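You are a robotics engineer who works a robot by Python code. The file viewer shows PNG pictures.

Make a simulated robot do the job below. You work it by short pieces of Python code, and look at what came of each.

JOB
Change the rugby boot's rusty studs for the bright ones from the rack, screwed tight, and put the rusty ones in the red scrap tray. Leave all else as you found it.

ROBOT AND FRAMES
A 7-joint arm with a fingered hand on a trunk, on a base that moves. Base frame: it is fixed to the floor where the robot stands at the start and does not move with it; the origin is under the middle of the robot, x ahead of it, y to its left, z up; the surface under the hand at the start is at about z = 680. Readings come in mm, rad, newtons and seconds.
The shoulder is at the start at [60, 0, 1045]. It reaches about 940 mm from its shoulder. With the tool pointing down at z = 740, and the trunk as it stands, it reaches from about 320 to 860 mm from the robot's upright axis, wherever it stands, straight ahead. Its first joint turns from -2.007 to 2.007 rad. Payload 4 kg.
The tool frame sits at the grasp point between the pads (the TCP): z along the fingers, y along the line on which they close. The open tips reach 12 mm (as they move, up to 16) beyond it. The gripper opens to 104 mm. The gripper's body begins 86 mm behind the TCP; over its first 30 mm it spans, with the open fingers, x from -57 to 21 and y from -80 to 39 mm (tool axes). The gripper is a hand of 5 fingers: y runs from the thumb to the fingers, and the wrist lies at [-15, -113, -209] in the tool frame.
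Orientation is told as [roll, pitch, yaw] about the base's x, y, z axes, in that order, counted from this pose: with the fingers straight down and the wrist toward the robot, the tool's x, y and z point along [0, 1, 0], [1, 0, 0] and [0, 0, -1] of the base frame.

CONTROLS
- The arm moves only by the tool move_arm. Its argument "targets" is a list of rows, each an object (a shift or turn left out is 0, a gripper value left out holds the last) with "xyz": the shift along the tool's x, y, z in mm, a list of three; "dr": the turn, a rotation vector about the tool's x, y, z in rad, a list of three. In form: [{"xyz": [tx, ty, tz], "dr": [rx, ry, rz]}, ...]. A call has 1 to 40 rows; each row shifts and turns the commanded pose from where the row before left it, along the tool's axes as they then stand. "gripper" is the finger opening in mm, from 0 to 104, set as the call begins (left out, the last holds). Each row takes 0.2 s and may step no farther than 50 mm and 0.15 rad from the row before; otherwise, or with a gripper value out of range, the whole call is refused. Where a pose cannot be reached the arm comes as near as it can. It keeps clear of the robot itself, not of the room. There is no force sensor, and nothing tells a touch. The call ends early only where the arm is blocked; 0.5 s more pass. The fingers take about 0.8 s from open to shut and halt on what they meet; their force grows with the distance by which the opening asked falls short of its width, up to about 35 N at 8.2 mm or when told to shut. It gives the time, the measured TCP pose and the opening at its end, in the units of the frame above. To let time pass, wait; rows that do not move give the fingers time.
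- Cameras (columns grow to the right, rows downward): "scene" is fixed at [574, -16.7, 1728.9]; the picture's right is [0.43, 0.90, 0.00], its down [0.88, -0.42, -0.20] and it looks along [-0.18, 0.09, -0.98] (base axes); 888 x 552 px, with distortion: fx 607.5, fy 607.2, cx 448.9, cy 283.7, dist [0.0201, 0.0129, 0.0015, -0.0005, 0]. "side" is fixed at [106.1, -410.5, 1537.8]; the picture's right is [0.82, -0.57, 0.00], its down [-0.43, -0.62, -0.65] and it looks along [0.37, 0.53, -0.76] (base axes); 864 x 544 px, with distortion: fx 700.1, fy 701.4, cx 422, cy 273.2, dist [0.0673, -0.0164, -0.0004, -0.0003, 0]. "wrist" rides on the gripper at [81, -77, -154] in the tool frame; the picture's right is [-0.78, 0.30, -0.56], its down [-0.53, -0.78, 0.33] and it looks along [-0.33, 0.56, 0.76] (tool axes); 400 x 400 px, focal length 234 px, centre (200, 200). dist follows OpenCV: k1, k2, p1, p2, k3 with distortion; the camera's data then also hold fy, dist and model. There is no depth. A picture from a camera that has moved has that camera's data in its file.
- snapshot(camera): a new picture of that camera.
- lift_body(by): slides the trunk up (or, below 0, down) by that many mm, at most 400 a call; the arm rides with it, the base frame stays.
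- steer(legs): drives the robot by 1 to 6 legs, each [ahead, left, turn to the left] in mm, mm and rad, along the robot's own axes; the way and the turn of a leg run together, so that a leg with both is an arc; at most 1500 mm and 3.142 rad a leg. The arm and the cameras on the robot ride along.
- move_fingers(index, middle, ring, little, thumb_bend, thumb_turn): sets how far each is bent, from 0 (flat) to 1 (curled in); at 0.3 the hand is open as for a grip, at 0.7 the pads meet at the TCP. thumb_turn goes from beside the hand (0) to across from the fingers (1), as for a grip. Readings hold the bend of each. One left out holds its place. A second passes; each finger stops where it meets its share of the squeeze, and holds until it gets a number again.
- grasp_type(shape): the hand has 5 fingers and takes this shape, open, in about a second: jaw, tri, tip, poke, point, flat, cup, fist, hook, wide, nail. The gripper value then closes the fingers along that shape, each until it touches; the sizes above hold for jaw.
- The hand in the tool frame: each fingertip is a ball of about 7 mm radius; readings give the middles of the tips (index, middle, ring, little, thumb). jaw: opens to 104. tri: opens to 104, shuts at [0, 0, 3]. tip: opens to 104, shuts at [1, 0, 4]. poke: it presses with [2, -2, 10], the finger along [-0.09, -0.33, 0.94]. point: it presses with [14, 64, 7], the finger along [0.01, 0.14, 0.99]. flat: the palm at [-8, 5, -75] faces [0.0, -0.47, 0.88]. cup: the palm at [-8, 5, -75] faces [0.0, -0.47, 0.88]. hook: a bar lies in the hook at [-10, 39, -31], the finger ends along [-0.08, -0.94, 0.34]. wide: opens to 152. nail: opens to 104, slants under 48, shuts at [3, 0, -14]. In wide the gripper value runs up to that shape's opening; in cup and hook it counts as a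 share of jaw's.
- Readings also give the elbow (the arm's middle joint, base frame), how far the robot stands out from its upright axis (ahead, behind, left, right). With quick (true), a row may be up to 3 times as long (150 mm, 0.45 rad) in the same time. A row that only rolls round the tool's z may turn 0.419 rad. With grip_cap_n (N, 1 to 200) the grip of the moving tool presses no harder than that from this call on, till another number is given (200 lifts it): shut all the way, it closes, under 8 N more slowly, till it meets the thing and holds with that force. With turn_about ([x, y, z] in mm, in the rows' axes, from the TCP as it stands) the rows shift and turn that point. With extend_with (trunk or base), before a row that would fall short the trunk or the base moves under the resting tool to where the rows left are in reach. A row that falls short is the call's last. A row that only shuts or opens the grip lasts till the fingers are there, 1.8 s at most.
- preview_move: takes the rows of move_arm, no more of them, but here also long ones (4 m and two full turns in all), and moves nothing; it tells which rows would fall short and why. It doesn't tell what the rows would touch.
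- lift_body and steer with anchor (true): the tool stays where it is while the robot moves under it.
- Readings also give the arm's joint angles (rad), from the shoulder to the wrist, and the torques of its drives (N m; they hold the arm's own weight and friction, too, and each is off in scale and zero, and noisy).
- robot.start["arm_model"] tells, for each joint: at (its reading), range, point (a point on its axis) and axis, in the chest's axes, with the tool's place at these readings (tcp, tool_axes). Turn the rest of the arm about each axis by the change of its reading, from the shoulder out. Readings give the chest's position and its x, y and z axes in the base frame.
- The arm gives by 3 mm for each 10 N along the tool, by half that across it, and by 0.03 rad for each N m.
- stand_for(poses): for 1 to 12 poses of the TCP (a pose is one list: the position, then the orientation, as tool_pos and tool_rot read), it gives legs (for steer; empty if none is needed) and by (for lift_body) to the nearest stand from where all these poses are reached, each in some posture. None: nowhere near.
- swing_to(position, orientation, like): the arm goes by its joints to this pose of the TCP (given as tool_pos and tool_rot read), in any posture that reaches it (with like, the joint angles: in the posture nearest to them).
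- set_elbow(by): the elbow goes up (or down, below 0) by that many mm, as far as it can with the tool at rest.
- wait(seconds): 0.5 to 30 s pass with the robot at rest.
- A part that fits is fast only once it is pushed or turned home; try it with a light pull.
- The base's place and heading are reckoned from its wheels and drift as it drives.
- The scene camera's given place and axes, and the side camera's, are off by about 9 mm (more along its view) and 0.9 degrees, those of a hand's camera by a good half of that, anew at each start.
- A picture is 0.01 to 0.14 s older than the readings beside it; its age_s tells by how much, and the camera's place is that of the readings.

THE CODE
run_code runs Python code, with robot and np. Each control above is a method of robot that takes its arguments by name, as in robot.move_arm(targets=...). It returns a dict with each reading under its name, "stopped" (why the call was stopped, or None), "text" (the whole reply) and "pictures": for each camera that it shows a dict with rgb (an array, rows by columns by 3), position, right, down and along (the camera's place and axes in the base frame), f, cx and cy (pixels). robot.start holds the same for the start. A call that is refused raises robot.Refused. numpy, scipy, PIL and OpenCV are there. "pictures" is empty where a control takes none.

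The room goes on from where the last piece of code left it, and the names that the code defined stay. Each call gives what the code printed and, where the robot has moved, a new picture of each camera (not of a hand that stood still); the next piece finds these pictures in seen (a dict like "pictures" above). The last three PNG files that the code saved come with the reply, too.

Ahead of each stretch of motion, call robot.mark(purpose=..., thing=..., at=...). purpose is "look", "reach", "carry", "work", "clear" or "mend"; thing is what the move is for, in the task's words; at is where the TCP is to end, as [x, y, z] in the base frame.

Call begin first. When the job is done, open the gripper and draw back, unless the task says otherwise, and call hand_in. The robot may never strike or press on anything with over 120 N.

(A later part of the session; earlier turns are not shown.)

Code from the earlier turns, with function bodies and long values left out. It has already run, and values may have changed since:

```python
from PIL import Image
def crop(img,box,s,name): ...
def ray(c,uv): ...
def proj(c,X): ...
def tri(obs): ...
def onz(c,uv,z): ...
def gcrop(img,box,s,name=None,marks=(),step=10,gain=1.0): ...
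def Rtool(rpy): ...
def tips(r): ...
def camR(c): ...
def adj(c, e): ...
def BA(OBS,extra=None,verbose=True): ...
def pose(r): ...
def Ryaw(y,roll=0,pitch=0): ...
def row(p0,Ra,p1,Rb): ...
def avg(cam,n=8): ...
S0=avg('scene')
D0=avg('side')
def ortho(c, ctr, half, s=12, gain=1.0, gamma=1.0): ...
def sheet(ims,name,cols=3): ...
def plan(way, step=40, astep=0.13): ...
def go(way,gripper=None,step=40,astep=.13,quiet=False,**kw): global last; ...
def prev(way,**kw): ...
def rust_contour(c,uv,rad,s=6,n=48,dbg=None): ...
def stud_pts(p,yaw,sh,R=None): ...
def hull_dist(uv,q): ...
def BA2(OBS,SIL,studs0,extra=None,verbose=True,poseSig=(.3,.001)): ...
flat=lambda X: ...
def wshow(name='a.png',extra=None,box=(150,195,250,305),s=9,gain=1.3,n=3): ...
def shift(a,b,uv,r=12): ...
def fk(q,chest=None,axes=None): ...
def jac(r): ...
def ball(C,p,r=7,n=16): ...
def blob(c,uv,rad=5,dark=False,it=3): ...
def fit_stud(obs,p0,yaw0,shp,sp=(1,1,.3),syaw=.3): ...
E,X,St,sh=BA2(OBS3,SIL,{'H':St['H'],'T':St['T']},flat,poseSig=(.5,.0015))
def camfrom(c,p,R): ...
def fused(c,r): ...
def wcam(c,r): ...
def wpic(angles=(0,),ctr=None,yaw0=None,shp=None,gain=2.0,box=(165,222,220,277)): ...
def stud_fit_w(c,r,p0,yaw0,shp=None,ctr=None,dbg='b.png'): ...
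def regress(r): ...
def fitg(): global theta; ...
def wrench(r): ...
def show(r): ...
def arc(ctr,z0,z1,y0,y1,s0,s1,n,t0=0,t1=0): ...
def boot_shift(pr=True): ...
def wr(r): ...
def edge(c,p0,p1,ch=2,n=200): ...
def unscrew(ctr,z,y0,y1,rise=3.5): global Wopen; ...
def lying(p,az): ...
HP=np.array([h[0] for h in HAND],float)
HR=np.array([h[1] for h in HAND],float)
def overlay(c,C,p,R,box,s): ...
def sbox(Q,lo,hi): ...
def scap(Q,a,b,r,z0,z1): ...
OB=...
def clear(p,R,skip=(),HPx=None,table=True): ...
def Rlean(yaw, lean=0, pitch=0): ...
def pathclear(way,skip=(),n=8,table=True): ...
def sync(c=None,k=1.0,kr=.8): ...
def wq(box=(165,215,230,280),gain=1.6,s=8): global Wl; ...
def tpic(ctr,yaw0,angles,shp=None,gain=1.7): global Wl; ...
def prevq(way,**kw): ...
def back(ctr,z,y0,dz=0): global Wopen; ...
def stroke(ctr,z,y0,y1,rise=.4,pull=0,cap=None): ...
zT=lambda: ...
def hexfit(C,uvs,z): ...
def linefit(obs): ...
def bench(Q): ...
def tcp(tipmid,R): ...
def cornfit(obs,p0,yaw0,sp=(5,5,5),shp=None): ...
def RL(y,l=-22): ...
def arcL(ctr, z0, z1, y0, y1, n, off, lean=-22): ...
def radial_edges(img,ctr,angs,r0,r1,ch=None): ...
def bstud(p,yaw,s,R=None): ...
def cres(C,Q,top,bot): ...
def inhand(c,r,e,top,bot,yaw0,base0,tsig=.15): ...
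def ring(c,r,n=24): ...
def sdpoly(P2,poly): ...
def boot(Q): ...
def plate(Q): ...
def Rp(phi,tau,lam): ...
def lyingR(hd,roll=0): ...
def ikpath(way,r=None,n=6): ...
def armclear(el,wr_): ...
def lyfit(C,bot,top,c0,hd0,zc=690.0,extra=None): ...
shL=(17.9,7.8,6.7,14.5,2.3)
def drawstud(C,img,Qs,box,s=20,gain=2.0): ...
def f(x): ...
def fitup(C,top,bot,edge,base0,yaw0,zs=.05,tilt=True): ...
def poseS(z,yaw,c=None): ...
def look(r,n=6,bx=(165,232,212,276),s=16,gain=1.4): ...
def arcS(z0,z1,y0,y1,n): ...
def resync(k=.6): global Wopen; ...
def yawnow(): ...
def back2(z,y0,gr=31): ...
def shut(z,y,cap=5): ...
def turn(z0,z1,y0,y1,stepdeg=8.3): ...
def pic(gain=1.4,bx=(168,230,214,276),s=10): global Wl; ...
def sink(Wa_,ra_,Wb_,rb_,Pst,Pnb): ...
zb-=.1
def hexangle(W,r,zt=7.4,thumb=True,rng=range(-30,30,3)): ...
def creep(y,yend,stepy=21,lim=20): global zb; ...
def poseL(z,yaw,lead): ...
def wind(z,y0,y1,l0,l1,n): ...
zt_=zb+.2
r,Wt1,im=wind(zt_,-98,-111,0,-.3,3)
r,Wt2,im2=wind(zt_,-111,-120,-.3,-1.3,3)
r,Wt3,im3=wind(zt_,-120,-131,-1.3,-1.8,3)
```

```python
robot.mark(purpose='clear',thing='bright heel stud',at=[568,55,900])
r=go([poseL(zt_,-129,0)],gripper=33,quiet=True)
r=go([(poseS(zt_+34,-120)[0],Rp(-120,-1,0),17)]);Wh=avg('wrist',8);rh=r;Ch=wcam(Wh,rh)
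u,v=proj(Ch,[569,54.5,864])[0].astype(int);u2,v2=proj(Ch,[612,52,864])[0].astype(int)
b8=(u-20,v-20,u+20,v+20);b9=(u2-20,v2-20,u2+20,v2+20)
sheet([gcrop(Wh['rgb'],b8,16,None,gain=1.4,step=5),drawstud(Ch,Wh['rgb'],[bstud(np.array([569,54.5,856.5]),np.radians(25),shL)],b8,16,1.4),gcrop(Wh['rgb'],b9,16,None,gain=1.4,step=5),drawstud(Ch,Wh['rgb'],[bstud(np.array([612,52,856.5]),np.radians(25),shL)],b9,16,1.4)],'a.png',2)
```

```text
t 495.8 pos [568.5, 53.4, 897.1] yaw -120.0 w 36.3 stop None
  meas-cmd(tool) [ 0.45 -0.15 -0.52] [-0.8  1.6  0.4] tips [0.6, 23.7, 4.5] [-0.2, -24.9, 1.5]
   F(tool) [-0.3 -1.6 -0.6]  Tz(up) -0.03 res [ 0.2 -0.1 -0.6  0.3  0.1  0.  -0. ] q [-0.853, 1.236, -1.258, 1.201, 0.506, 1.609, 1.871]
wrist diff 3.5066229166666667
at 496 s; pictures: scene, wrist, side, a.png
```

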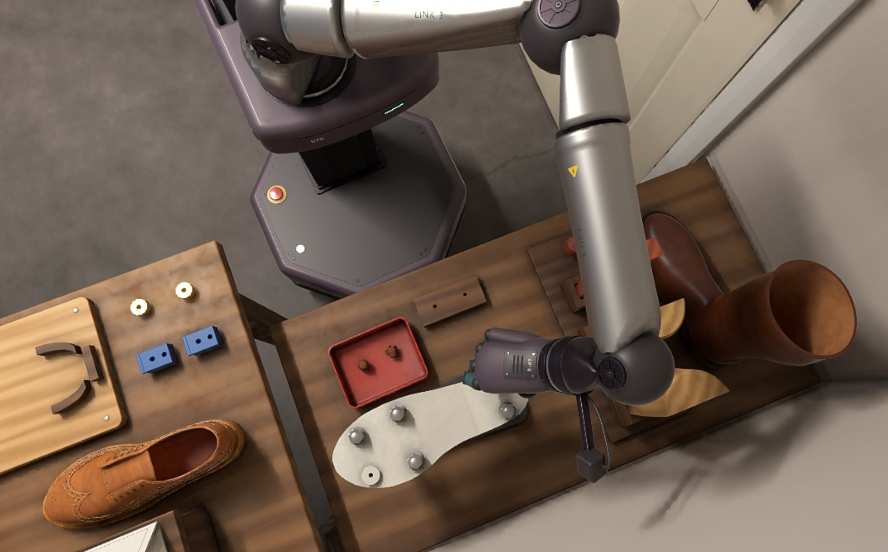

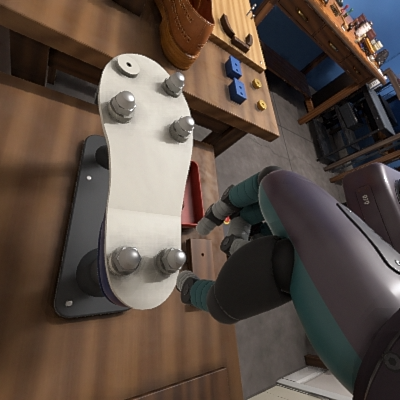

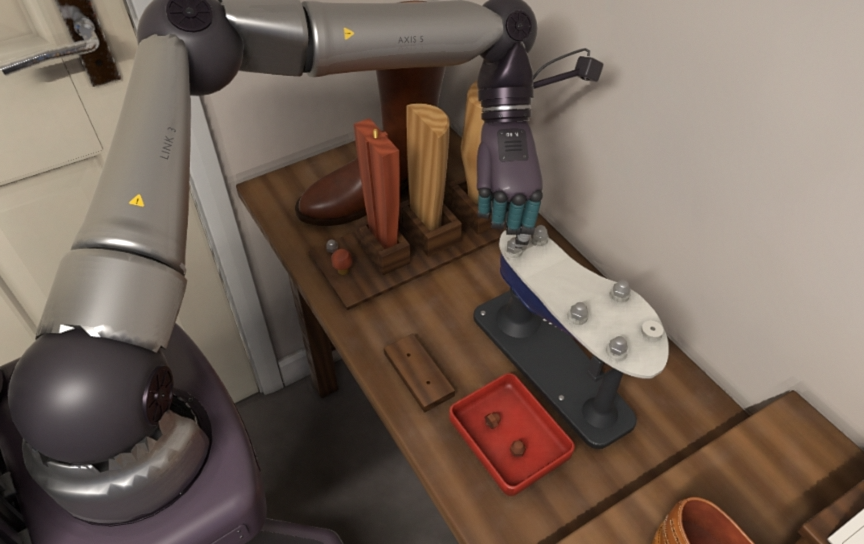

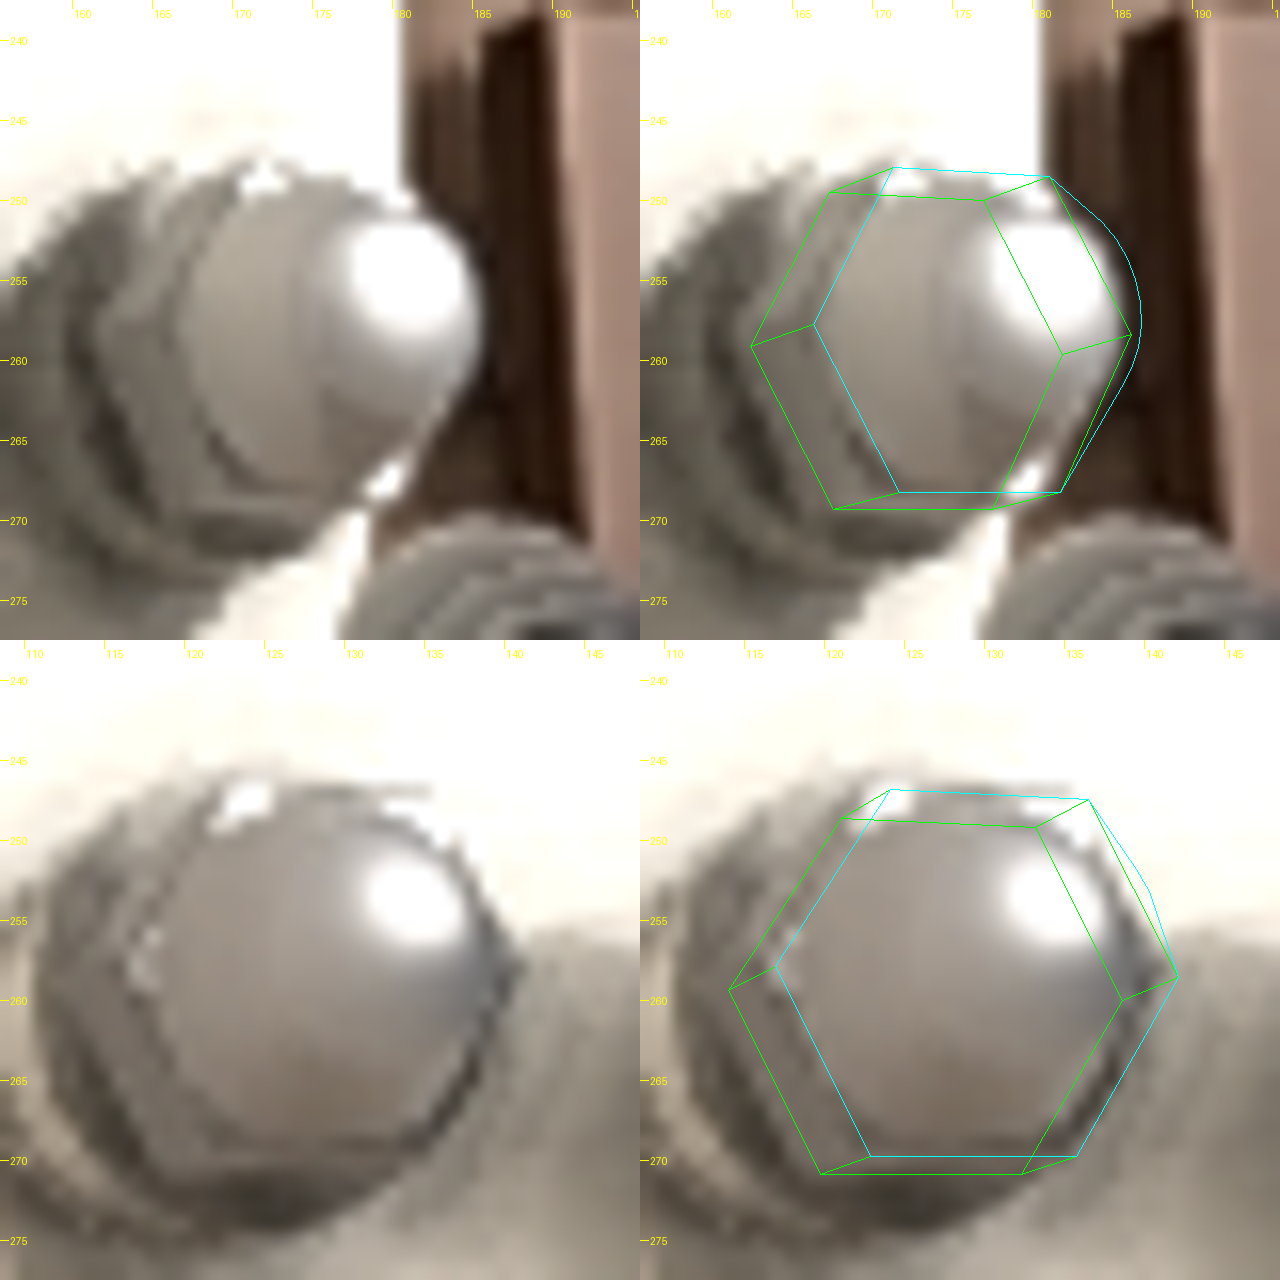

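```python
sheet([gcrop(S0['rgb'],(515,160,745,330),6,None,gain=1.6,step=20)],'a.png')
sheet([gcrop(D0['rgb'],(225,130,425,320),6,None,gain=1.6,step=20)],'b.png')
sheet([gcrop(S0['rgb'],(600,0,888,200),3,None,gain=1.4,step=20),gcrop(D0['rgb'],(0,0,288,200),3,None,gain=1.4,step=20)],'c.png')
```

```text
at 496 s; pictures: a.png, b.png, c.png
```

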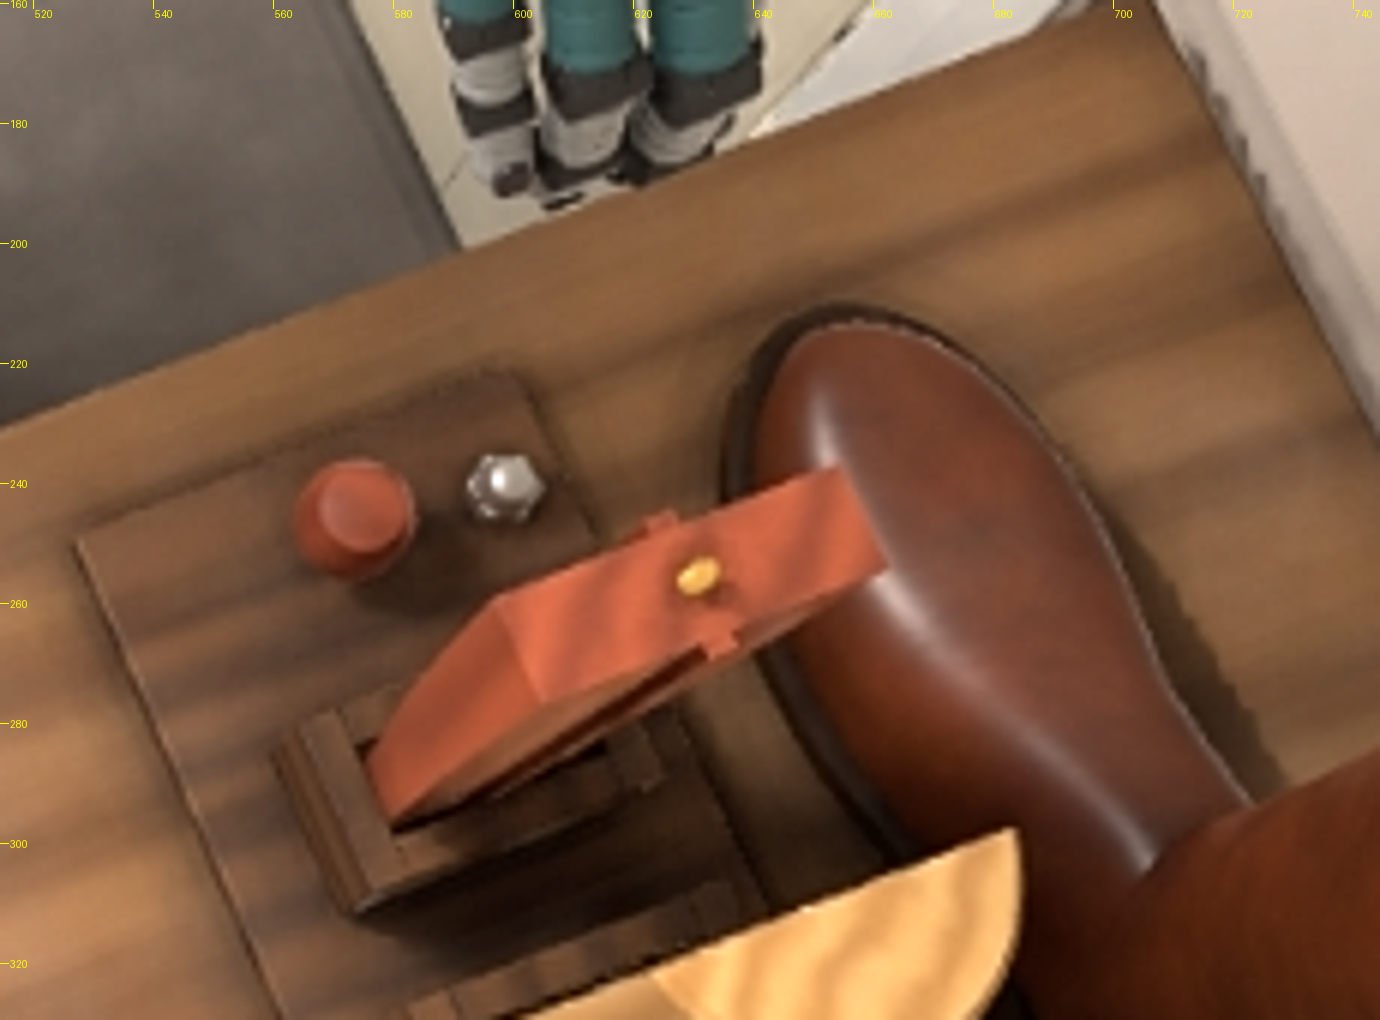

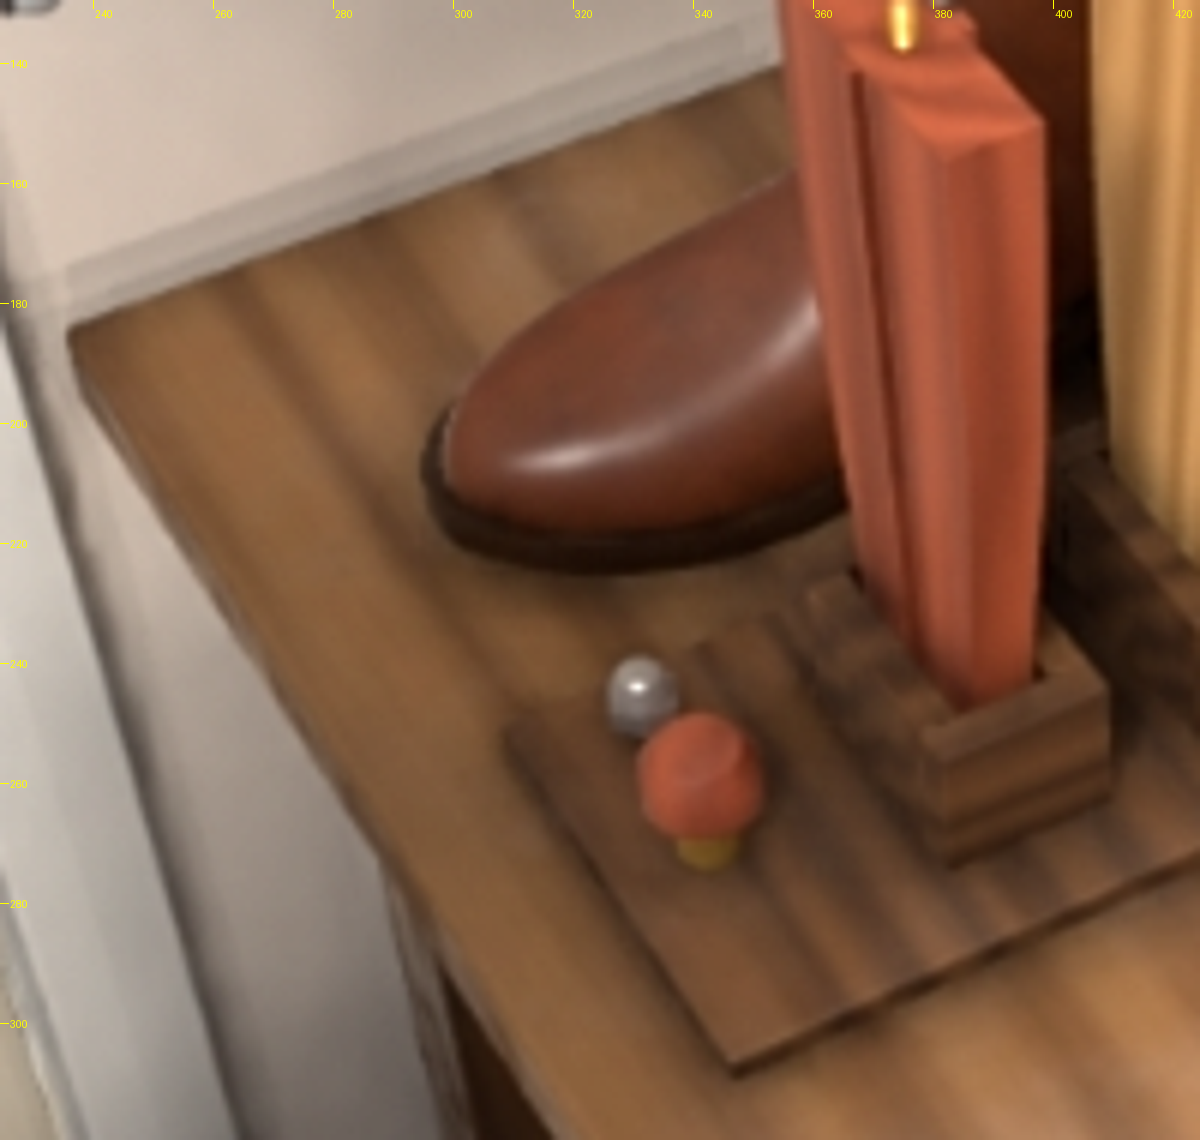

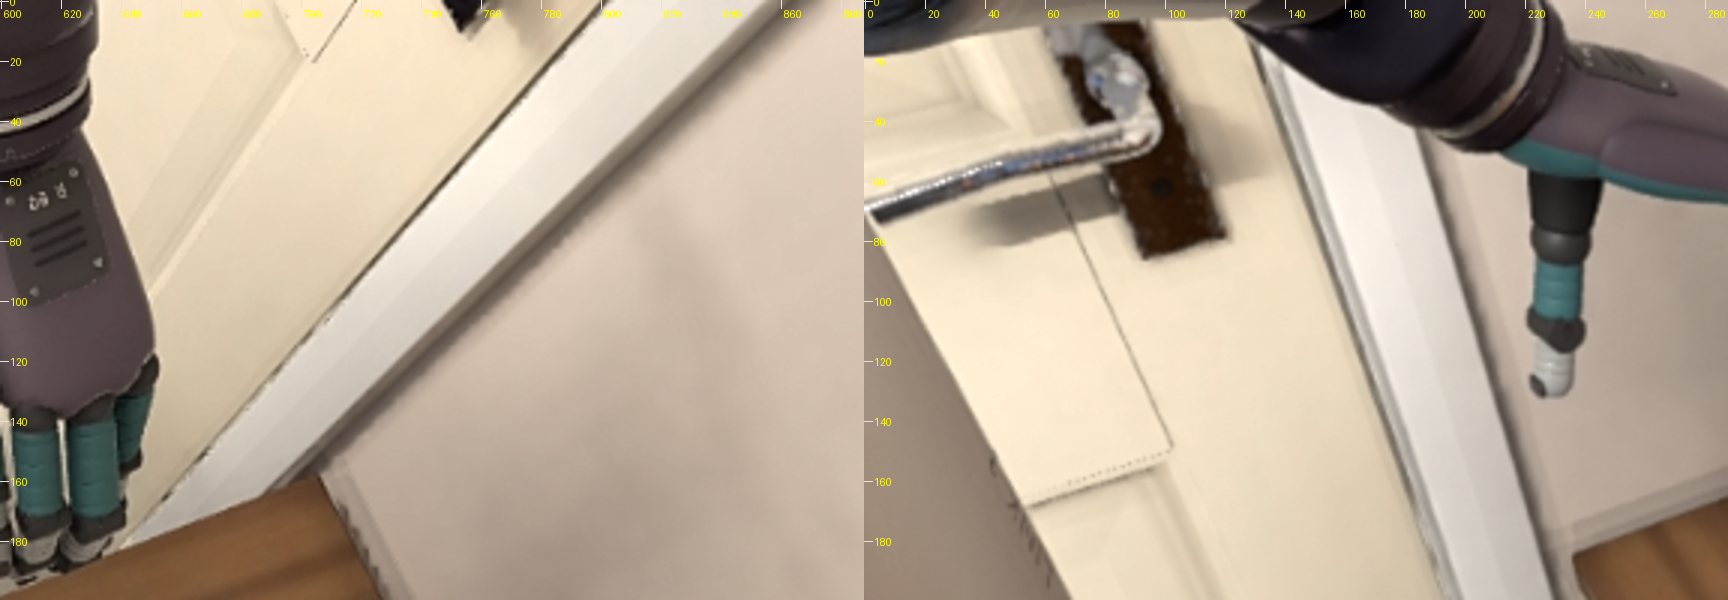

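```python
C0=adj(S0,E['scene']);CD0=adj(D0,E['side'])
print('knob top',tri([(C0,(574.5,243.5)),(CD0,(342,254))]),'knob foot',onz(CD0,(342.5,272),687))
print('handle plate',tri([(C0,(754,10)),(CD0,(120,79))]),tri([(C0,(754,10)),(CD0,(93,86))]))
print('boot toe outline',[onz(C0,uv,690).round() for uv in [(635,240),(638,222),(648,211),(662,211),(640,270),(652,293)]])
print('boot toe top',tri([(C0,(652,228)),(CD0,(318,205))]))
print('red top',[tri([(C0,a),(CD0,b)]) for a,b in [((597,259),(382,155)),((605,276),(398,150))]],onz(C0,(654,237),920).round())
print('box',onz(CD0,(383,273),687).round(),tri([(C0,(565,280)),(CD0,(380,254))]),onz(CD0,(358,228),722).round())
print('table left end',onz(C0,(706,159),680).round())
OB['sidewall']=lambda Q:np.minimum(605-.04*(Q[:,0]-390)-Q[:,1],sbox(Q,(60,555,960),(260,640,1120)))
OB['knob']=lambda Q:scap(Q,(425,285),(425,285),17,685,727)
L2=np.array([431.8,334.,691.3])
res=[]
for yaw in (-88.6,-28.6,31.4,91.4):
    for lam in (-20,-15,-10,-5,0,5,10,15):
        R=Rp(yaw,-2,lam);g=tcp(L2+[0,0,4],R);c=clear(g,R,skip=('board',),table=False);res.append((c[0][1][0],yaw,lam,c))
res.sort(key=lambda t:-t[0])
for x in res[:16]: print(x)
```

```text
knob top (array([424.4 , 282.56, 731.21]), [1.4, 1.4]) knob foot [423.   284.07 687.  ]
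handle plate (array([257.64, 609.25, 929.56]), [0.7, 0.7]) (array([232.42, 648.89, 896.35]), [12.7, 12.7])
boot toe outline [array([456., 394., 690.]), array([430., 414., 690.]), array([420., 440., 690.]), array([430., 462., 690.]), array([507., 376., 690.]), array([551., 375., 690.])]
boot toe top (array([454.55, 418.09, 714.73]), [2.3, 2.3])
red top [(array([483.84, 238.72, 929.93]), [0.1, 0.1]), (array([508.59, 237.88, 927.54]), [0.5, 0.5])] [488. 325. 920.]
box [475. 245. 687.] (array([471.33, 239.98, 738.47]), [1.4, 1.4]) [480. 324. 722.]
table left end [378. 585. 680.]
(1.9, 31.4, -15, [('boxes', (1.9, 7)), ('tallfoot', (2.9, 2)), ('red', (8.4, 7))])
(1.3, 31.4, -20, [('tallfoot', (1.3, 2)), ('boxes', (5.4, 7)), ('red', (10.9, 7))])
(-1.8, 31.4, -10, [('boxes', (-1.8, 7)), ('tallfoot', (4.6, 2)), ('red', (6.0, 7))])
(-3.4, -28.6, -20, [('boxes', (-3.4, 2)), ('red', (-2.5, 2)), ('tallfoot', (7.7, 4))])
(-5.6, -28.6, -15, [('boxes', (-5.6, 2)), ('red', (-2.5, 2)), ('knob', (6.8, 6))])
(-5.7, 31.4, -5, [('boxes', (-5.7, 7)), ('red', (3.7, 7)), ('tallfoot', (6.4, 2))])
(-7.8, -28.6, -10, [('boxes', (-7.8, 2)), ('red', (-1.6, 2)), ('knob', (3.1, 6))])
(-8.0, -88.6, 10, [('knob', (-8.0, 2)), ('tallfoot', (5.2, 25)), ('boxes', (27.8, 2))])
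(-8.1, -88.6, 5, [('knob', (-8.1, 2)), ('tallfoot', (-0.4, 25)), ('boxes', (25.0, 2))])
(-8.1, -88.6, 15, [('knob', (-8.1, 2)), ('tallfoot', (10.9, 25)), ('boxes', (30.1, 1))])
(-8.2, 91.4, 0, [('red', (-8.2, 15)), ('knob', (-7.8, 23)), ('tallfoot', (11.9, 6))])
(-8.4, 91.4, -5, [('knob', (-8.4, 23)), ('red', (1.7, 14)), ('tallfoot', (13.1, 6))])
(-8.5, -88.6, 0, [('knob', (-8.5, 2)), ('tallfoot', (-5.9, 25)), ('boxes', (20.5, 3))])
(-8.6, -28.6, 5, [('boxes', (-8.6, 2)), ('knob', (-7.8, 6)), ('red', (2.4, 2))])
(-8.9, 91.4, -10, [('knob', (-8.9, 23)), ('red', (10.9, 10)), ('tallfoot', (14.5, 6))])
(-9.2, 91.4, -15, [('knob', (-9.2, 23)), ('tallfoot', (15.9, 7)), ('red', (17.9, 10))])
at 496 s; pictures: none, as the robot has not moved
```

```python
def rotq(Q,c,a=-.062):
    d=Q[:,:2]-c;cs,sn=np.cos(a),np.sin(a);return np.c_[d[:,0]*cs+d[:,1]*sn+c[0],-d[:,0]*sn+d[:,1]*cs+c[1],Q[:,2]]
OB['boxes']=lambda Q:sbox(rotq(Q,np.array([471,240])),(470,238,680),(720,324,739))
OB['red']=lambda Q:sbox(rotq(Q,np.array([483,239])),(479,237,680),(516,327,936))
OB['knob']=lambda Q:scap(Q,(424.3,284),(424.3,284),17,685,732)
OB['tallfoot']=lambda Q:np.minimum.reduce([scap(Q,(450,438),(480,432),32,680,728),scap(Q,(490,430),(520,428),50,680,745),scap(Q,(560,428),(660,428),54,680,800)])
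res=[]
for yaw in (-36,-28.6,-21,24,31.4,39):
    for lam in (-30,-25,-20,-15,-10,-5,0):
        R=Rp(yaw,-2,lam);g=tcp(L2+[0,0,4],R);c=clear(g,R,skip=('board',),table=False);c2=min(clear(g+[-dx,0,dz],R,skip=('board',),table=False)[0][1][0] for dx,dz in ((0,20),(10,50)));res.append((c[0][1][0],yaw,lam,c,c2))
res.sort(key=lambda t:-t[0])
for x in res[:18]: print(x)
```

```text
(8.4, 24, -20, [('boxes', (8.4, 6)), ('tallfoot', (9.5, 2)), ('red', (14.6, 7))], 9.5)
(8.0, 31.4, -20, [('tallfoot', (8.0, 2)), ('boxes', (8.3, 7)), ('red', (13.0, 7))], 8.0)
(7.9, 24, -25, [('tallfoot', (7.9, 2)), ('boxes', (11.4, 6)), ('red', (16.9, 7))], 7.9)
(7.5, 39, -20, [('boxes', (7.5, 7)), ('tallfoot', (7.6, 2)), ('red', (11.9, 7))], 7.6)
(6.9, 39, -25, [('tallfoot', (6.9, 2)), ('boxes', (11.8, 7)), ('knob', (13.8, 22))], 6.9)
(6.7, 31.4, -25, [('tallfoot', (6.7, 2)), ('boxes', (11.8, 7)), ('red', (15.8, 7))], 6.7)
(6.4, 24, -30, [('tallfoot', (6.4, 2)), ('boxes', (14.6, 6)), ('knob', (18.7, 22))], 6.4)
(6.2, 39, -30, [('tallfoot', (6.2, 2)), ('knob', (13.8, 22)), ('boxes', (16.3, 7))], 6.2)
(5.7, 24, -15, [('boxes', (5.7, 6)), ('tallfoot', (11.3, 2)), ('red', (12.3, 7))], 11.3)
(5.6, 31.4, -30, [('tallfoot', (5.6, 2)), ('boxes', (15.5, 7)), ('knob', (16.2, 22))], 5.6)
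(4.6, 31.4, -15, [('boxes', (4.6, 7)), ('tallfoot', (9.3, 2)), ('red', (10.2, 7))], 9.3)
(3.4, 39, -15, [('boxes', (3.4, 7)), ('tallfoot', (8.5, 2)), ('red', (8.6, 7))], 8.5)
(3.2, -21, -30, [('red', (3.2, 2)), ('tallfoot', (3.2, 4)), ('boxes', (3.5, 1))], 3.2)
(2.9, 24, -10, [('boxes', (2.9, 7)), ('red', (10.2, 7)), ('tallfoot', (13.1, 2))], 10.2)
(2.0, -21, -25, [('red', (2.0, 2)), ('boxes', (2.9, 2)), ('tallfoot', (9.9, 4))], 2.0)
(0.8, 31.4, -10, [('boxes', (0.8, 7)), ('red', (7.6, 7)), ('tallfoot', (10.8, 2))], 7.6)
(0.7, -21, -20, [('boxes', (0.7, 2)), ('red', (0.9, 2)), ('knob', (10.4, 7))], 0.9)
(-0.3, 24, -5, [('boxes', (-0.3, 7)), ('red', (8.2, 7)), ('tallfoot', (15.1, 2))], 8.2)
at 496 s; pictures: none, as the robot has not moved
```

```python
import inspect
print(list(OB.keys()))
Sx=avg('scene',6);Dx=avg('side',6)
Image.fromarray(Sx['rgb']).resize((1776,1104),Image.BICUBIC).save('s.png');Image.fromarray(Dx['rgb']).resize((1728,1088),Image.BICUBIC).save('d.png')
```

```text
['plate', 'post1', 'post2', 'red', 'tree2', 'tree3', 'boxes', 'knob', 'tall', 'tallfoot', 'rack', 'wall', 'studs', 'bench', 'shoe', 'box', 'bar', 'boot', 'tray', 'board', 'sidewall']
scene diff 0.7976808330069199
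side diff 0.8390097358387799
at 496 s; pictures: s.png, d.png
```

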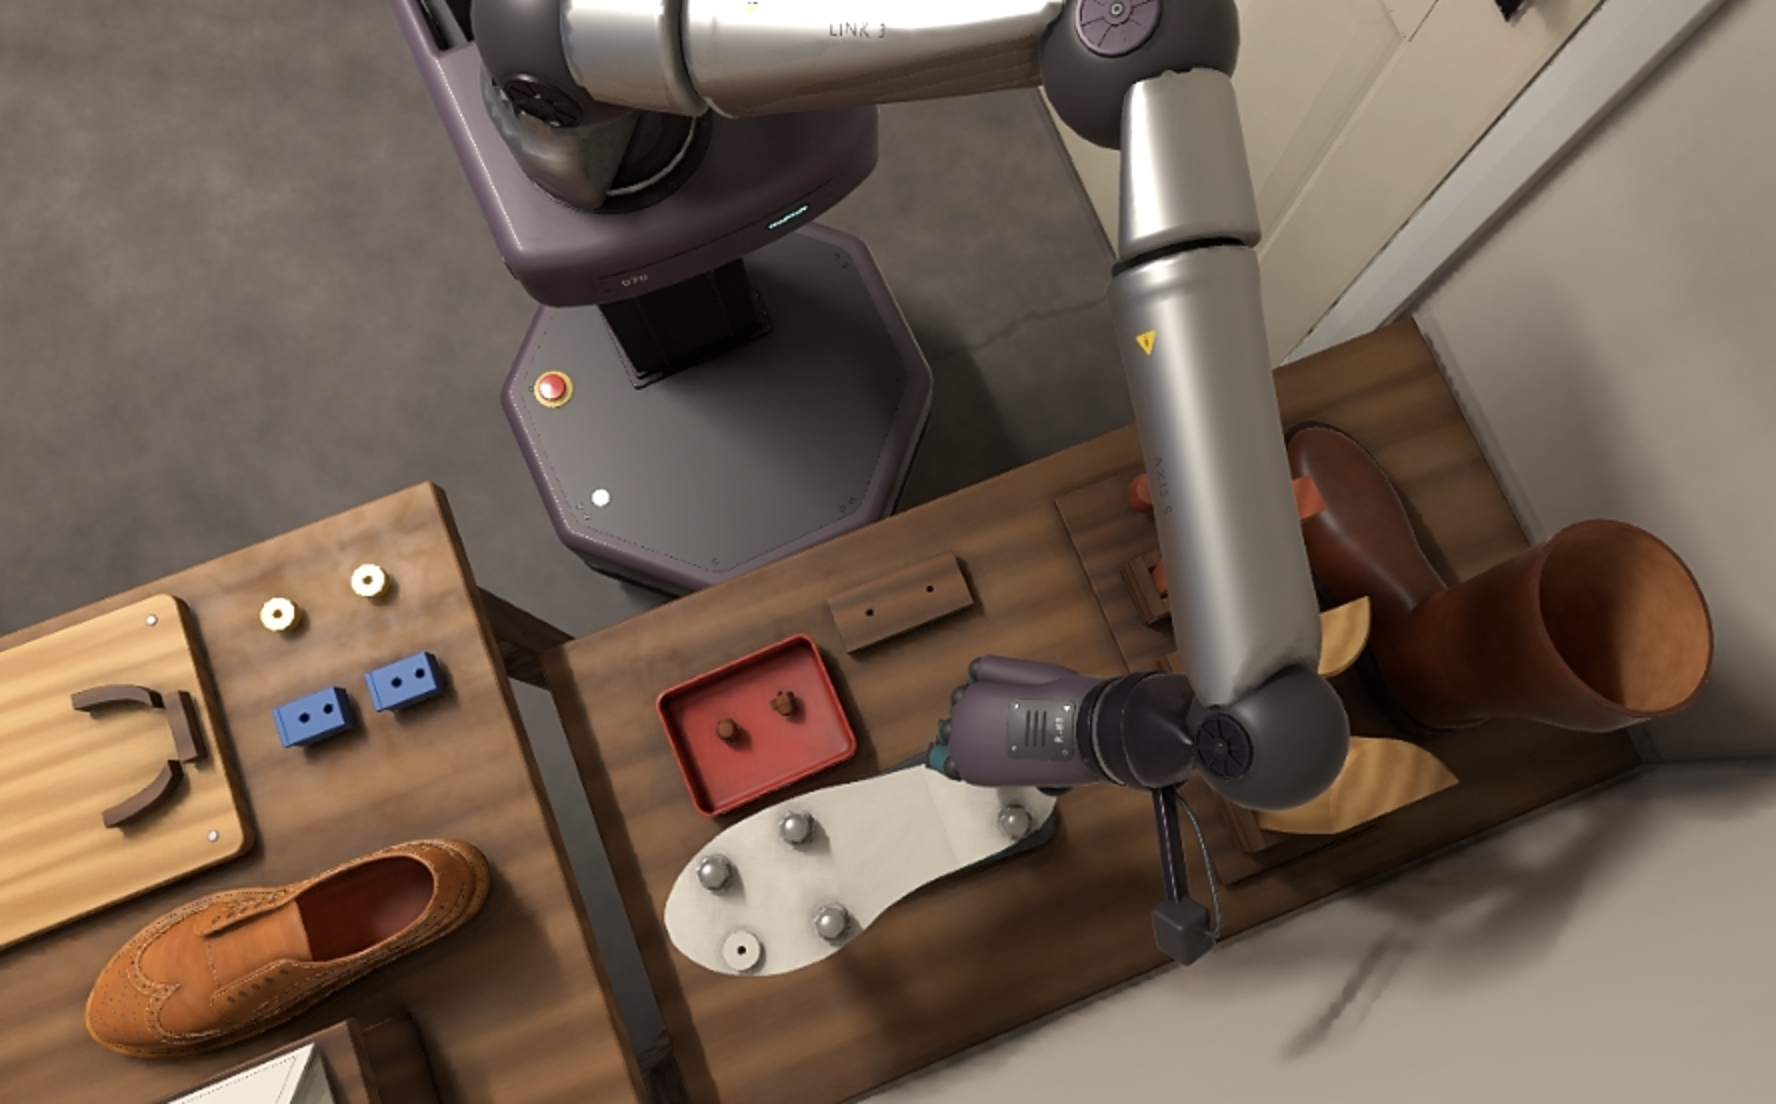

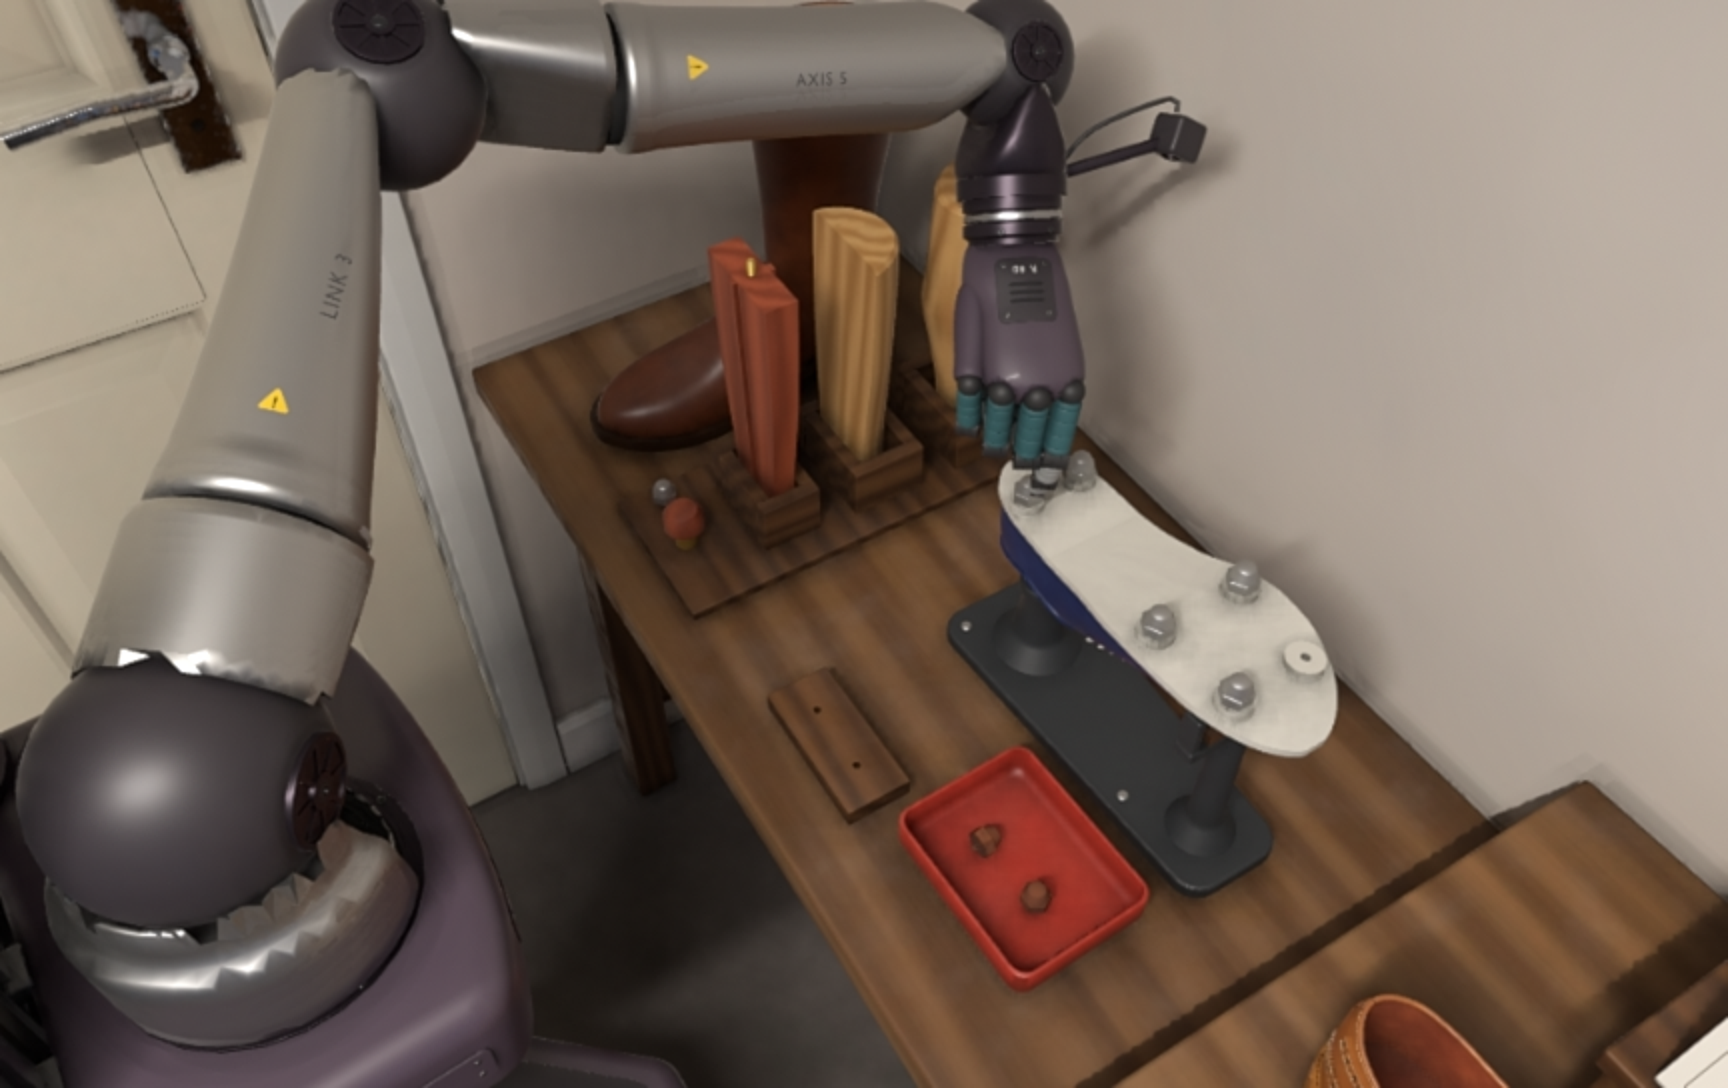

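```python
a=gcrop(S0['rgb'],(510,200,700,340),6,None,gain=1.5,step=20)
b=gcrop(Dx['rgb'],(280,170,440,320),6,None,gain=1.5,step=20)
sheet([a,b],'a.png',2)
print(np.c_[HP,HR].round(0))
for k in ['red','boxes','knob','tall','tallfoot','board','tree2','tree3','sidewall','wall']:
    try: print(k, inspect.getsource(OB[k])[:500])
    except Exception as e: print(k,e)
print(L2)
```

```text
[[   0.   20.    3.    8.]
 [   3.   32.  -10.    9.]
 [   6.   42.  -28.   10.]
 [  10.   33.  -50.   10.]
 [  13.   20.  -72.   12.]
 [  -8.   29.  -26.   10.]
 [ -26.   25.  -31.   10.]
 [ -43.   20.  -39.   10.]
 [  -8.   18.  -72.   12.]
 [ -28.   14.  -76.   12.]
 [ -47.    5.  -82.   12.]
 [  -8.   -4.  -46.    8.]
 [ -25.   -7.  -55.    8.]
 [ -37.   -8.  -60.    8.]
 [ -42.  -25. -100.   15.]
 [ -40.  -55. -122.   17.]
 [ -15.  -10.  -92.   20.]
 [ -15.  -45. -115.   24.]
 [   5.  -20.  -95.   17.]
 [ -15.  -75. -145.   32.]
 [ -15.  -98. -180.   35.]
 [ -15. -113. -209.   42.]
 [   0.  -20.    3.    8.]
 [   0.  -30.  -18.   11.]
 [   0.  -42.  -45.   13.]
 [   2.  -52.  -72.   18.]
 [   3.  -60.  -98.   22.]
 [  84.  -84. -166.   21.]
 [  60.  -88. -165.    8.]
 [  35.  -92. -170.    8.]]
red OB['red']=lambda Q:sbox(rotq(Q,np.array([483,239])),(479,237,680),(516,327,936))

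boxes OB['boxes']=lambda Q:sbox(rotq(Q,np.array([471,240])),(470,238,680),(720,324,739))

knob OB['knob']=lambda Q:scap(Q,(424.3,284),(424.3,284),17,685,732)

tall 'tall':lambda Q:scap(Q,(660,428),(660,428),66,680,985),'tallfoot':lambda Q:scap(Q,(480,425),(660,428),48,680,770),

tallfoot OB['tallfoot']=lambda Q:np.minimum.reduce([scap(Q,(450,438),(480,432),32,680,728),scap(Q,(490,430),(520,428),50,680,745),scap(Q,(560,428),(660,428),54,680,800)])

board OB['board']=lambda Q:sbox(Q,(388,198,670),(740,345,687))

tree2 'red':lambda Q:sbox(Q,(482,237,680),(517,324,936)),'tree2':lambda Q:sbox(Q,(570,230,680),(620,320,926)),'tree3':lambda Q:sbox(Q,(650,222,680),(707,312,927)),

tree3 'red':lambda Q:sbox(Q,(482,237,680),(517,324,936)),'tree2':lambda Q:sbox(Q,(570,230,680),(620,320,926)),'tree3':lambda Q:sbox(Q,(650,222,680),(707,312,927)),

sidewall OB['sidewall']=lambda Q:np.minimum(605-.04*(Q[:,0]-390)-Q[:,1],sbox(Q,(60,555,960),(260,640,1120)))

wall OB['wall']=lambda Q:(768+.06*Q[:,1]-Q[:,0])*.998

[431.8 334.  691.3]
at 496 s; pictures: none, as the robot has not moved
```

```python
import os
print(os.getcwd(), os.path.getmtime('a.png'), a.size, b.size)
sheet([a,b],'l2.png',2)
```

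```text
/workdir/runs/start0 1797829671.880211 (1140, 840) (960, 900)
at 496 s; pictures: none, as the robot has not moved
```

View /workdir/runs/start0/l2.png

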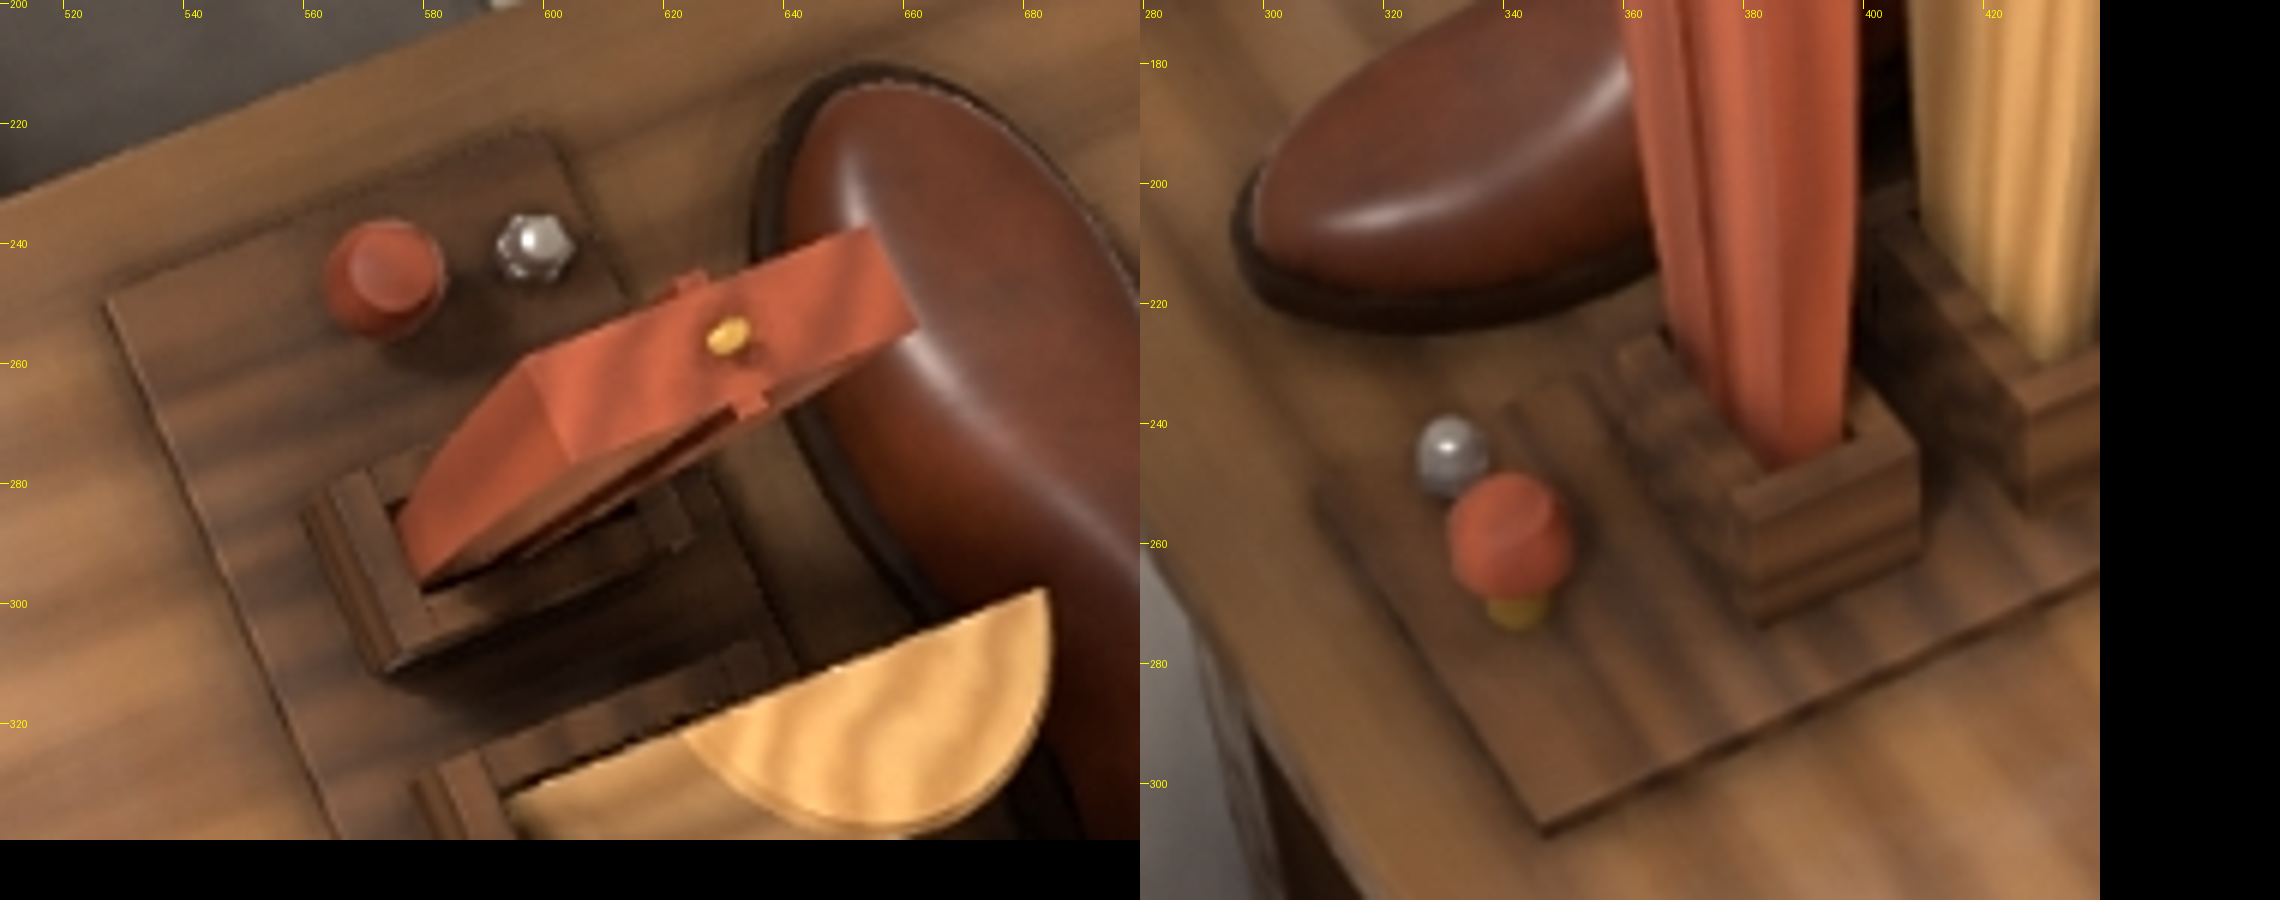

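```python
for yaw in (25,31.4,36):
  for lean in (-12,-15,-18,-20,-23):
    R=Rp(yaw,-2,lean);p=tcp(L2+[0,0,4],R)
    print(yaw,lean,clear(p,R,skip=('board',)))
RP=Rp(31.4,-2,-20);PP=tcp(L2+[0,0,4],RP)
way=[(np.array([560,52,925]),Rp(-118,-1,0)),(np.array([490,70,925]),Rp(-70,-1,-3)),(np.array([410,170,890]),Rp(-10,-2,-12)),(np.array([385,290,820]),Rp(28,-2,-20)),(PP+[-14,4,55],RP),(PP,RP)]
pathclear(way,skip=('board',))
prevq(way[:5])
for q,el,w in ikpath(way): print(q.round(2),el.round(),w.round(),armclear(el,w))
print([ (j['range']) for j in robot.start['arm_model']['joints']] if 'joints' in robot.start['arm_model'] else robot.start['arm_model'])
```

```text
25 -12 [('boxes', (4.0, 7)), ('red', (10.7, 7)), ('tallfoot', (12.0, 2))]
25 -15 [('boxes', (5.8, 6)), ('tallfoot', (10.9, 2)), ('red', (12.0, 7))]
25 -18 [('boxes', (7.4, 6)), ('tallfoot', (9.9, 2)), ('red', (13.4, 7))]
25 -20 [('boxes', (8.6, 6)), ('tallfoot', (9.2, 2)), ('red', (14.3, 7))]
25 -23 [('tallfoot', (8.3, 2)), ('boxes', (10.4, 6)), ('red', (15.8, 7))]
31.4 -12 [('boxes', (2.3, 7)), ('red', (8.6, 7)), ('tallfoot', (10.2, 2))]
31.4 -15 [('boxes', (4.6, 7)), ('tallfoot', (9.3, 2)), ('red', (10.2, 7))]
31.4 -18 [('boxes', (6.8, 7)), ('tallfoot', (8.5, 2)), ('red', (11.9, 7))]
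31.4 -20 [('tallfoot', (8.0, 2)), ('boxes', (8.3, 7)), ('red', (13.0, 7))]
31.4 -23 [('tallfoot', (7.2, 2)), ('boxes', (10.4, 7)), ('red', (14.7, 7))]
36 -12 [('boxes', (1.4, 7)), ('red', (7.4, 7)), ('tallfoot', (9.4, 2))]
36 -15 [('boxes', (3.8, 7)), ('tallfoot', (8.7, 2)), ('red', (9.2, 7))]
36 -18 [('boxes', (6.2, 7)), ('tallfoot', (8.0, 2)), ('red', (11.0, 7))]
36 -20 [('tallfoot', (7.6, 2)), ('boxes', (7.7, 7)), ('red', (12.2, 7))]
36 -23 [('tallfoot', (7.0, 2)), ('boxes', (10.0, 7)), ('red', (14.1, 7))]
  seg [560  52 925] (np.float64(0.12), ('studs', (28.7, 22)))
  seg [490  70 925] (np.float64(0.12), ('studs', (58.3, 22)))
  seg [410 170 890] (np.float64(1.0), ('red', (53.1, 3)))
  seg [385 290 820] (np.float64(0.38), ('red', (29.0, 2)))
  seg [417. 339. 754.] (np.float64(1.0), ('red', (27.2, 7)))
  seg [431. 335. 699.] (np.float64(1.0), ('tallfoot', (8.0, 2)))
26 every row is in reach
[-0.89  1.19 -1.29  1.23  0.47  1.61  1.83] [ 266.  252. 1175.] [ 602.  162. 1132.] [(135.9, 'wall'), (175.4, 'red')]
[-1.32  0.94 -1.32  1.8   0.29  0.95  1.24] [ 131.  274. 1250.] [ 446.  178. 1132.] [(167.7, 'red'), (206.2, 'tree2')]
[-1.75  0.71 -1.22  2.17  0.06  0.36  0.8 ] [  20.  226. 1308.] [ 297.  219. 1093.] [(201.5, 'red'), (280.8, 'tree2')]
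[-1.76  0.86 -0.93  2.12 -0.06  0.01  0.64] [  12.  262. 1272.] [ 252.  284. 1017.] [(203.3, 'red'), (230.7, 'sidewall')]
[-1.61  1.08 -0.79  1.9  -0.04 -0.05  0.66] [  50.  308. 1210.] [285. 326. 951.] [(159.4, 'red'), (190.8, 'sidewall')]
[-1.55  1.23 -0.75  1.83  0.   -0.12  0.7 ] [  68.  330. 1160.] [299. 322. 896.] [(144.6, 'red'), (159.8, 'knob')]
{'at': [-0.46932, 0.04922, 0.49829, 1.98915, 2.39232, -0.85451, -1.74568], 'range': [[-1.95477, 1.95477], [-0.31416, 2.70526], [-2.56563, 2.56563], [0.03491, 2.6529], [-2.86234, 2.86234], [-2.00713, 2.00713], [-3.00197, 3.00197]], 'point': [[59.5, -1.2, -99.9], [59.4, -1.3, 0.1], [64.0, 0.9, 105.0], [74.6, 6.1, 349.7], [130.6, 89.3, 300.0], [249.6, 266.3, 194.3], [291.7, 266.4, 138.4]], 'axis': [[0.0005, 0.0012, -1.0], [-0.4522, 0.8919, 0.0009], [0.0434, 0.021, 0.9988], [-0.823, 0.5675, 0.0238], [0.4999, 0.7436, -0.4441], [0.7863, -0.1747, 0.5927], [0.6021, 0.0013, -0.7984]], 'slides': [False, False, False, False, False, False, False], 'tcp': [363.1, 281.7, -14.9], 'tool_axes': [[-0.0002, 1.0, 0.0015], [1.0, 0.0002, 0.0004], [0.0004, 0.0015, -1.0]]}
at 496 s; pictures: scene, wrist, side
```

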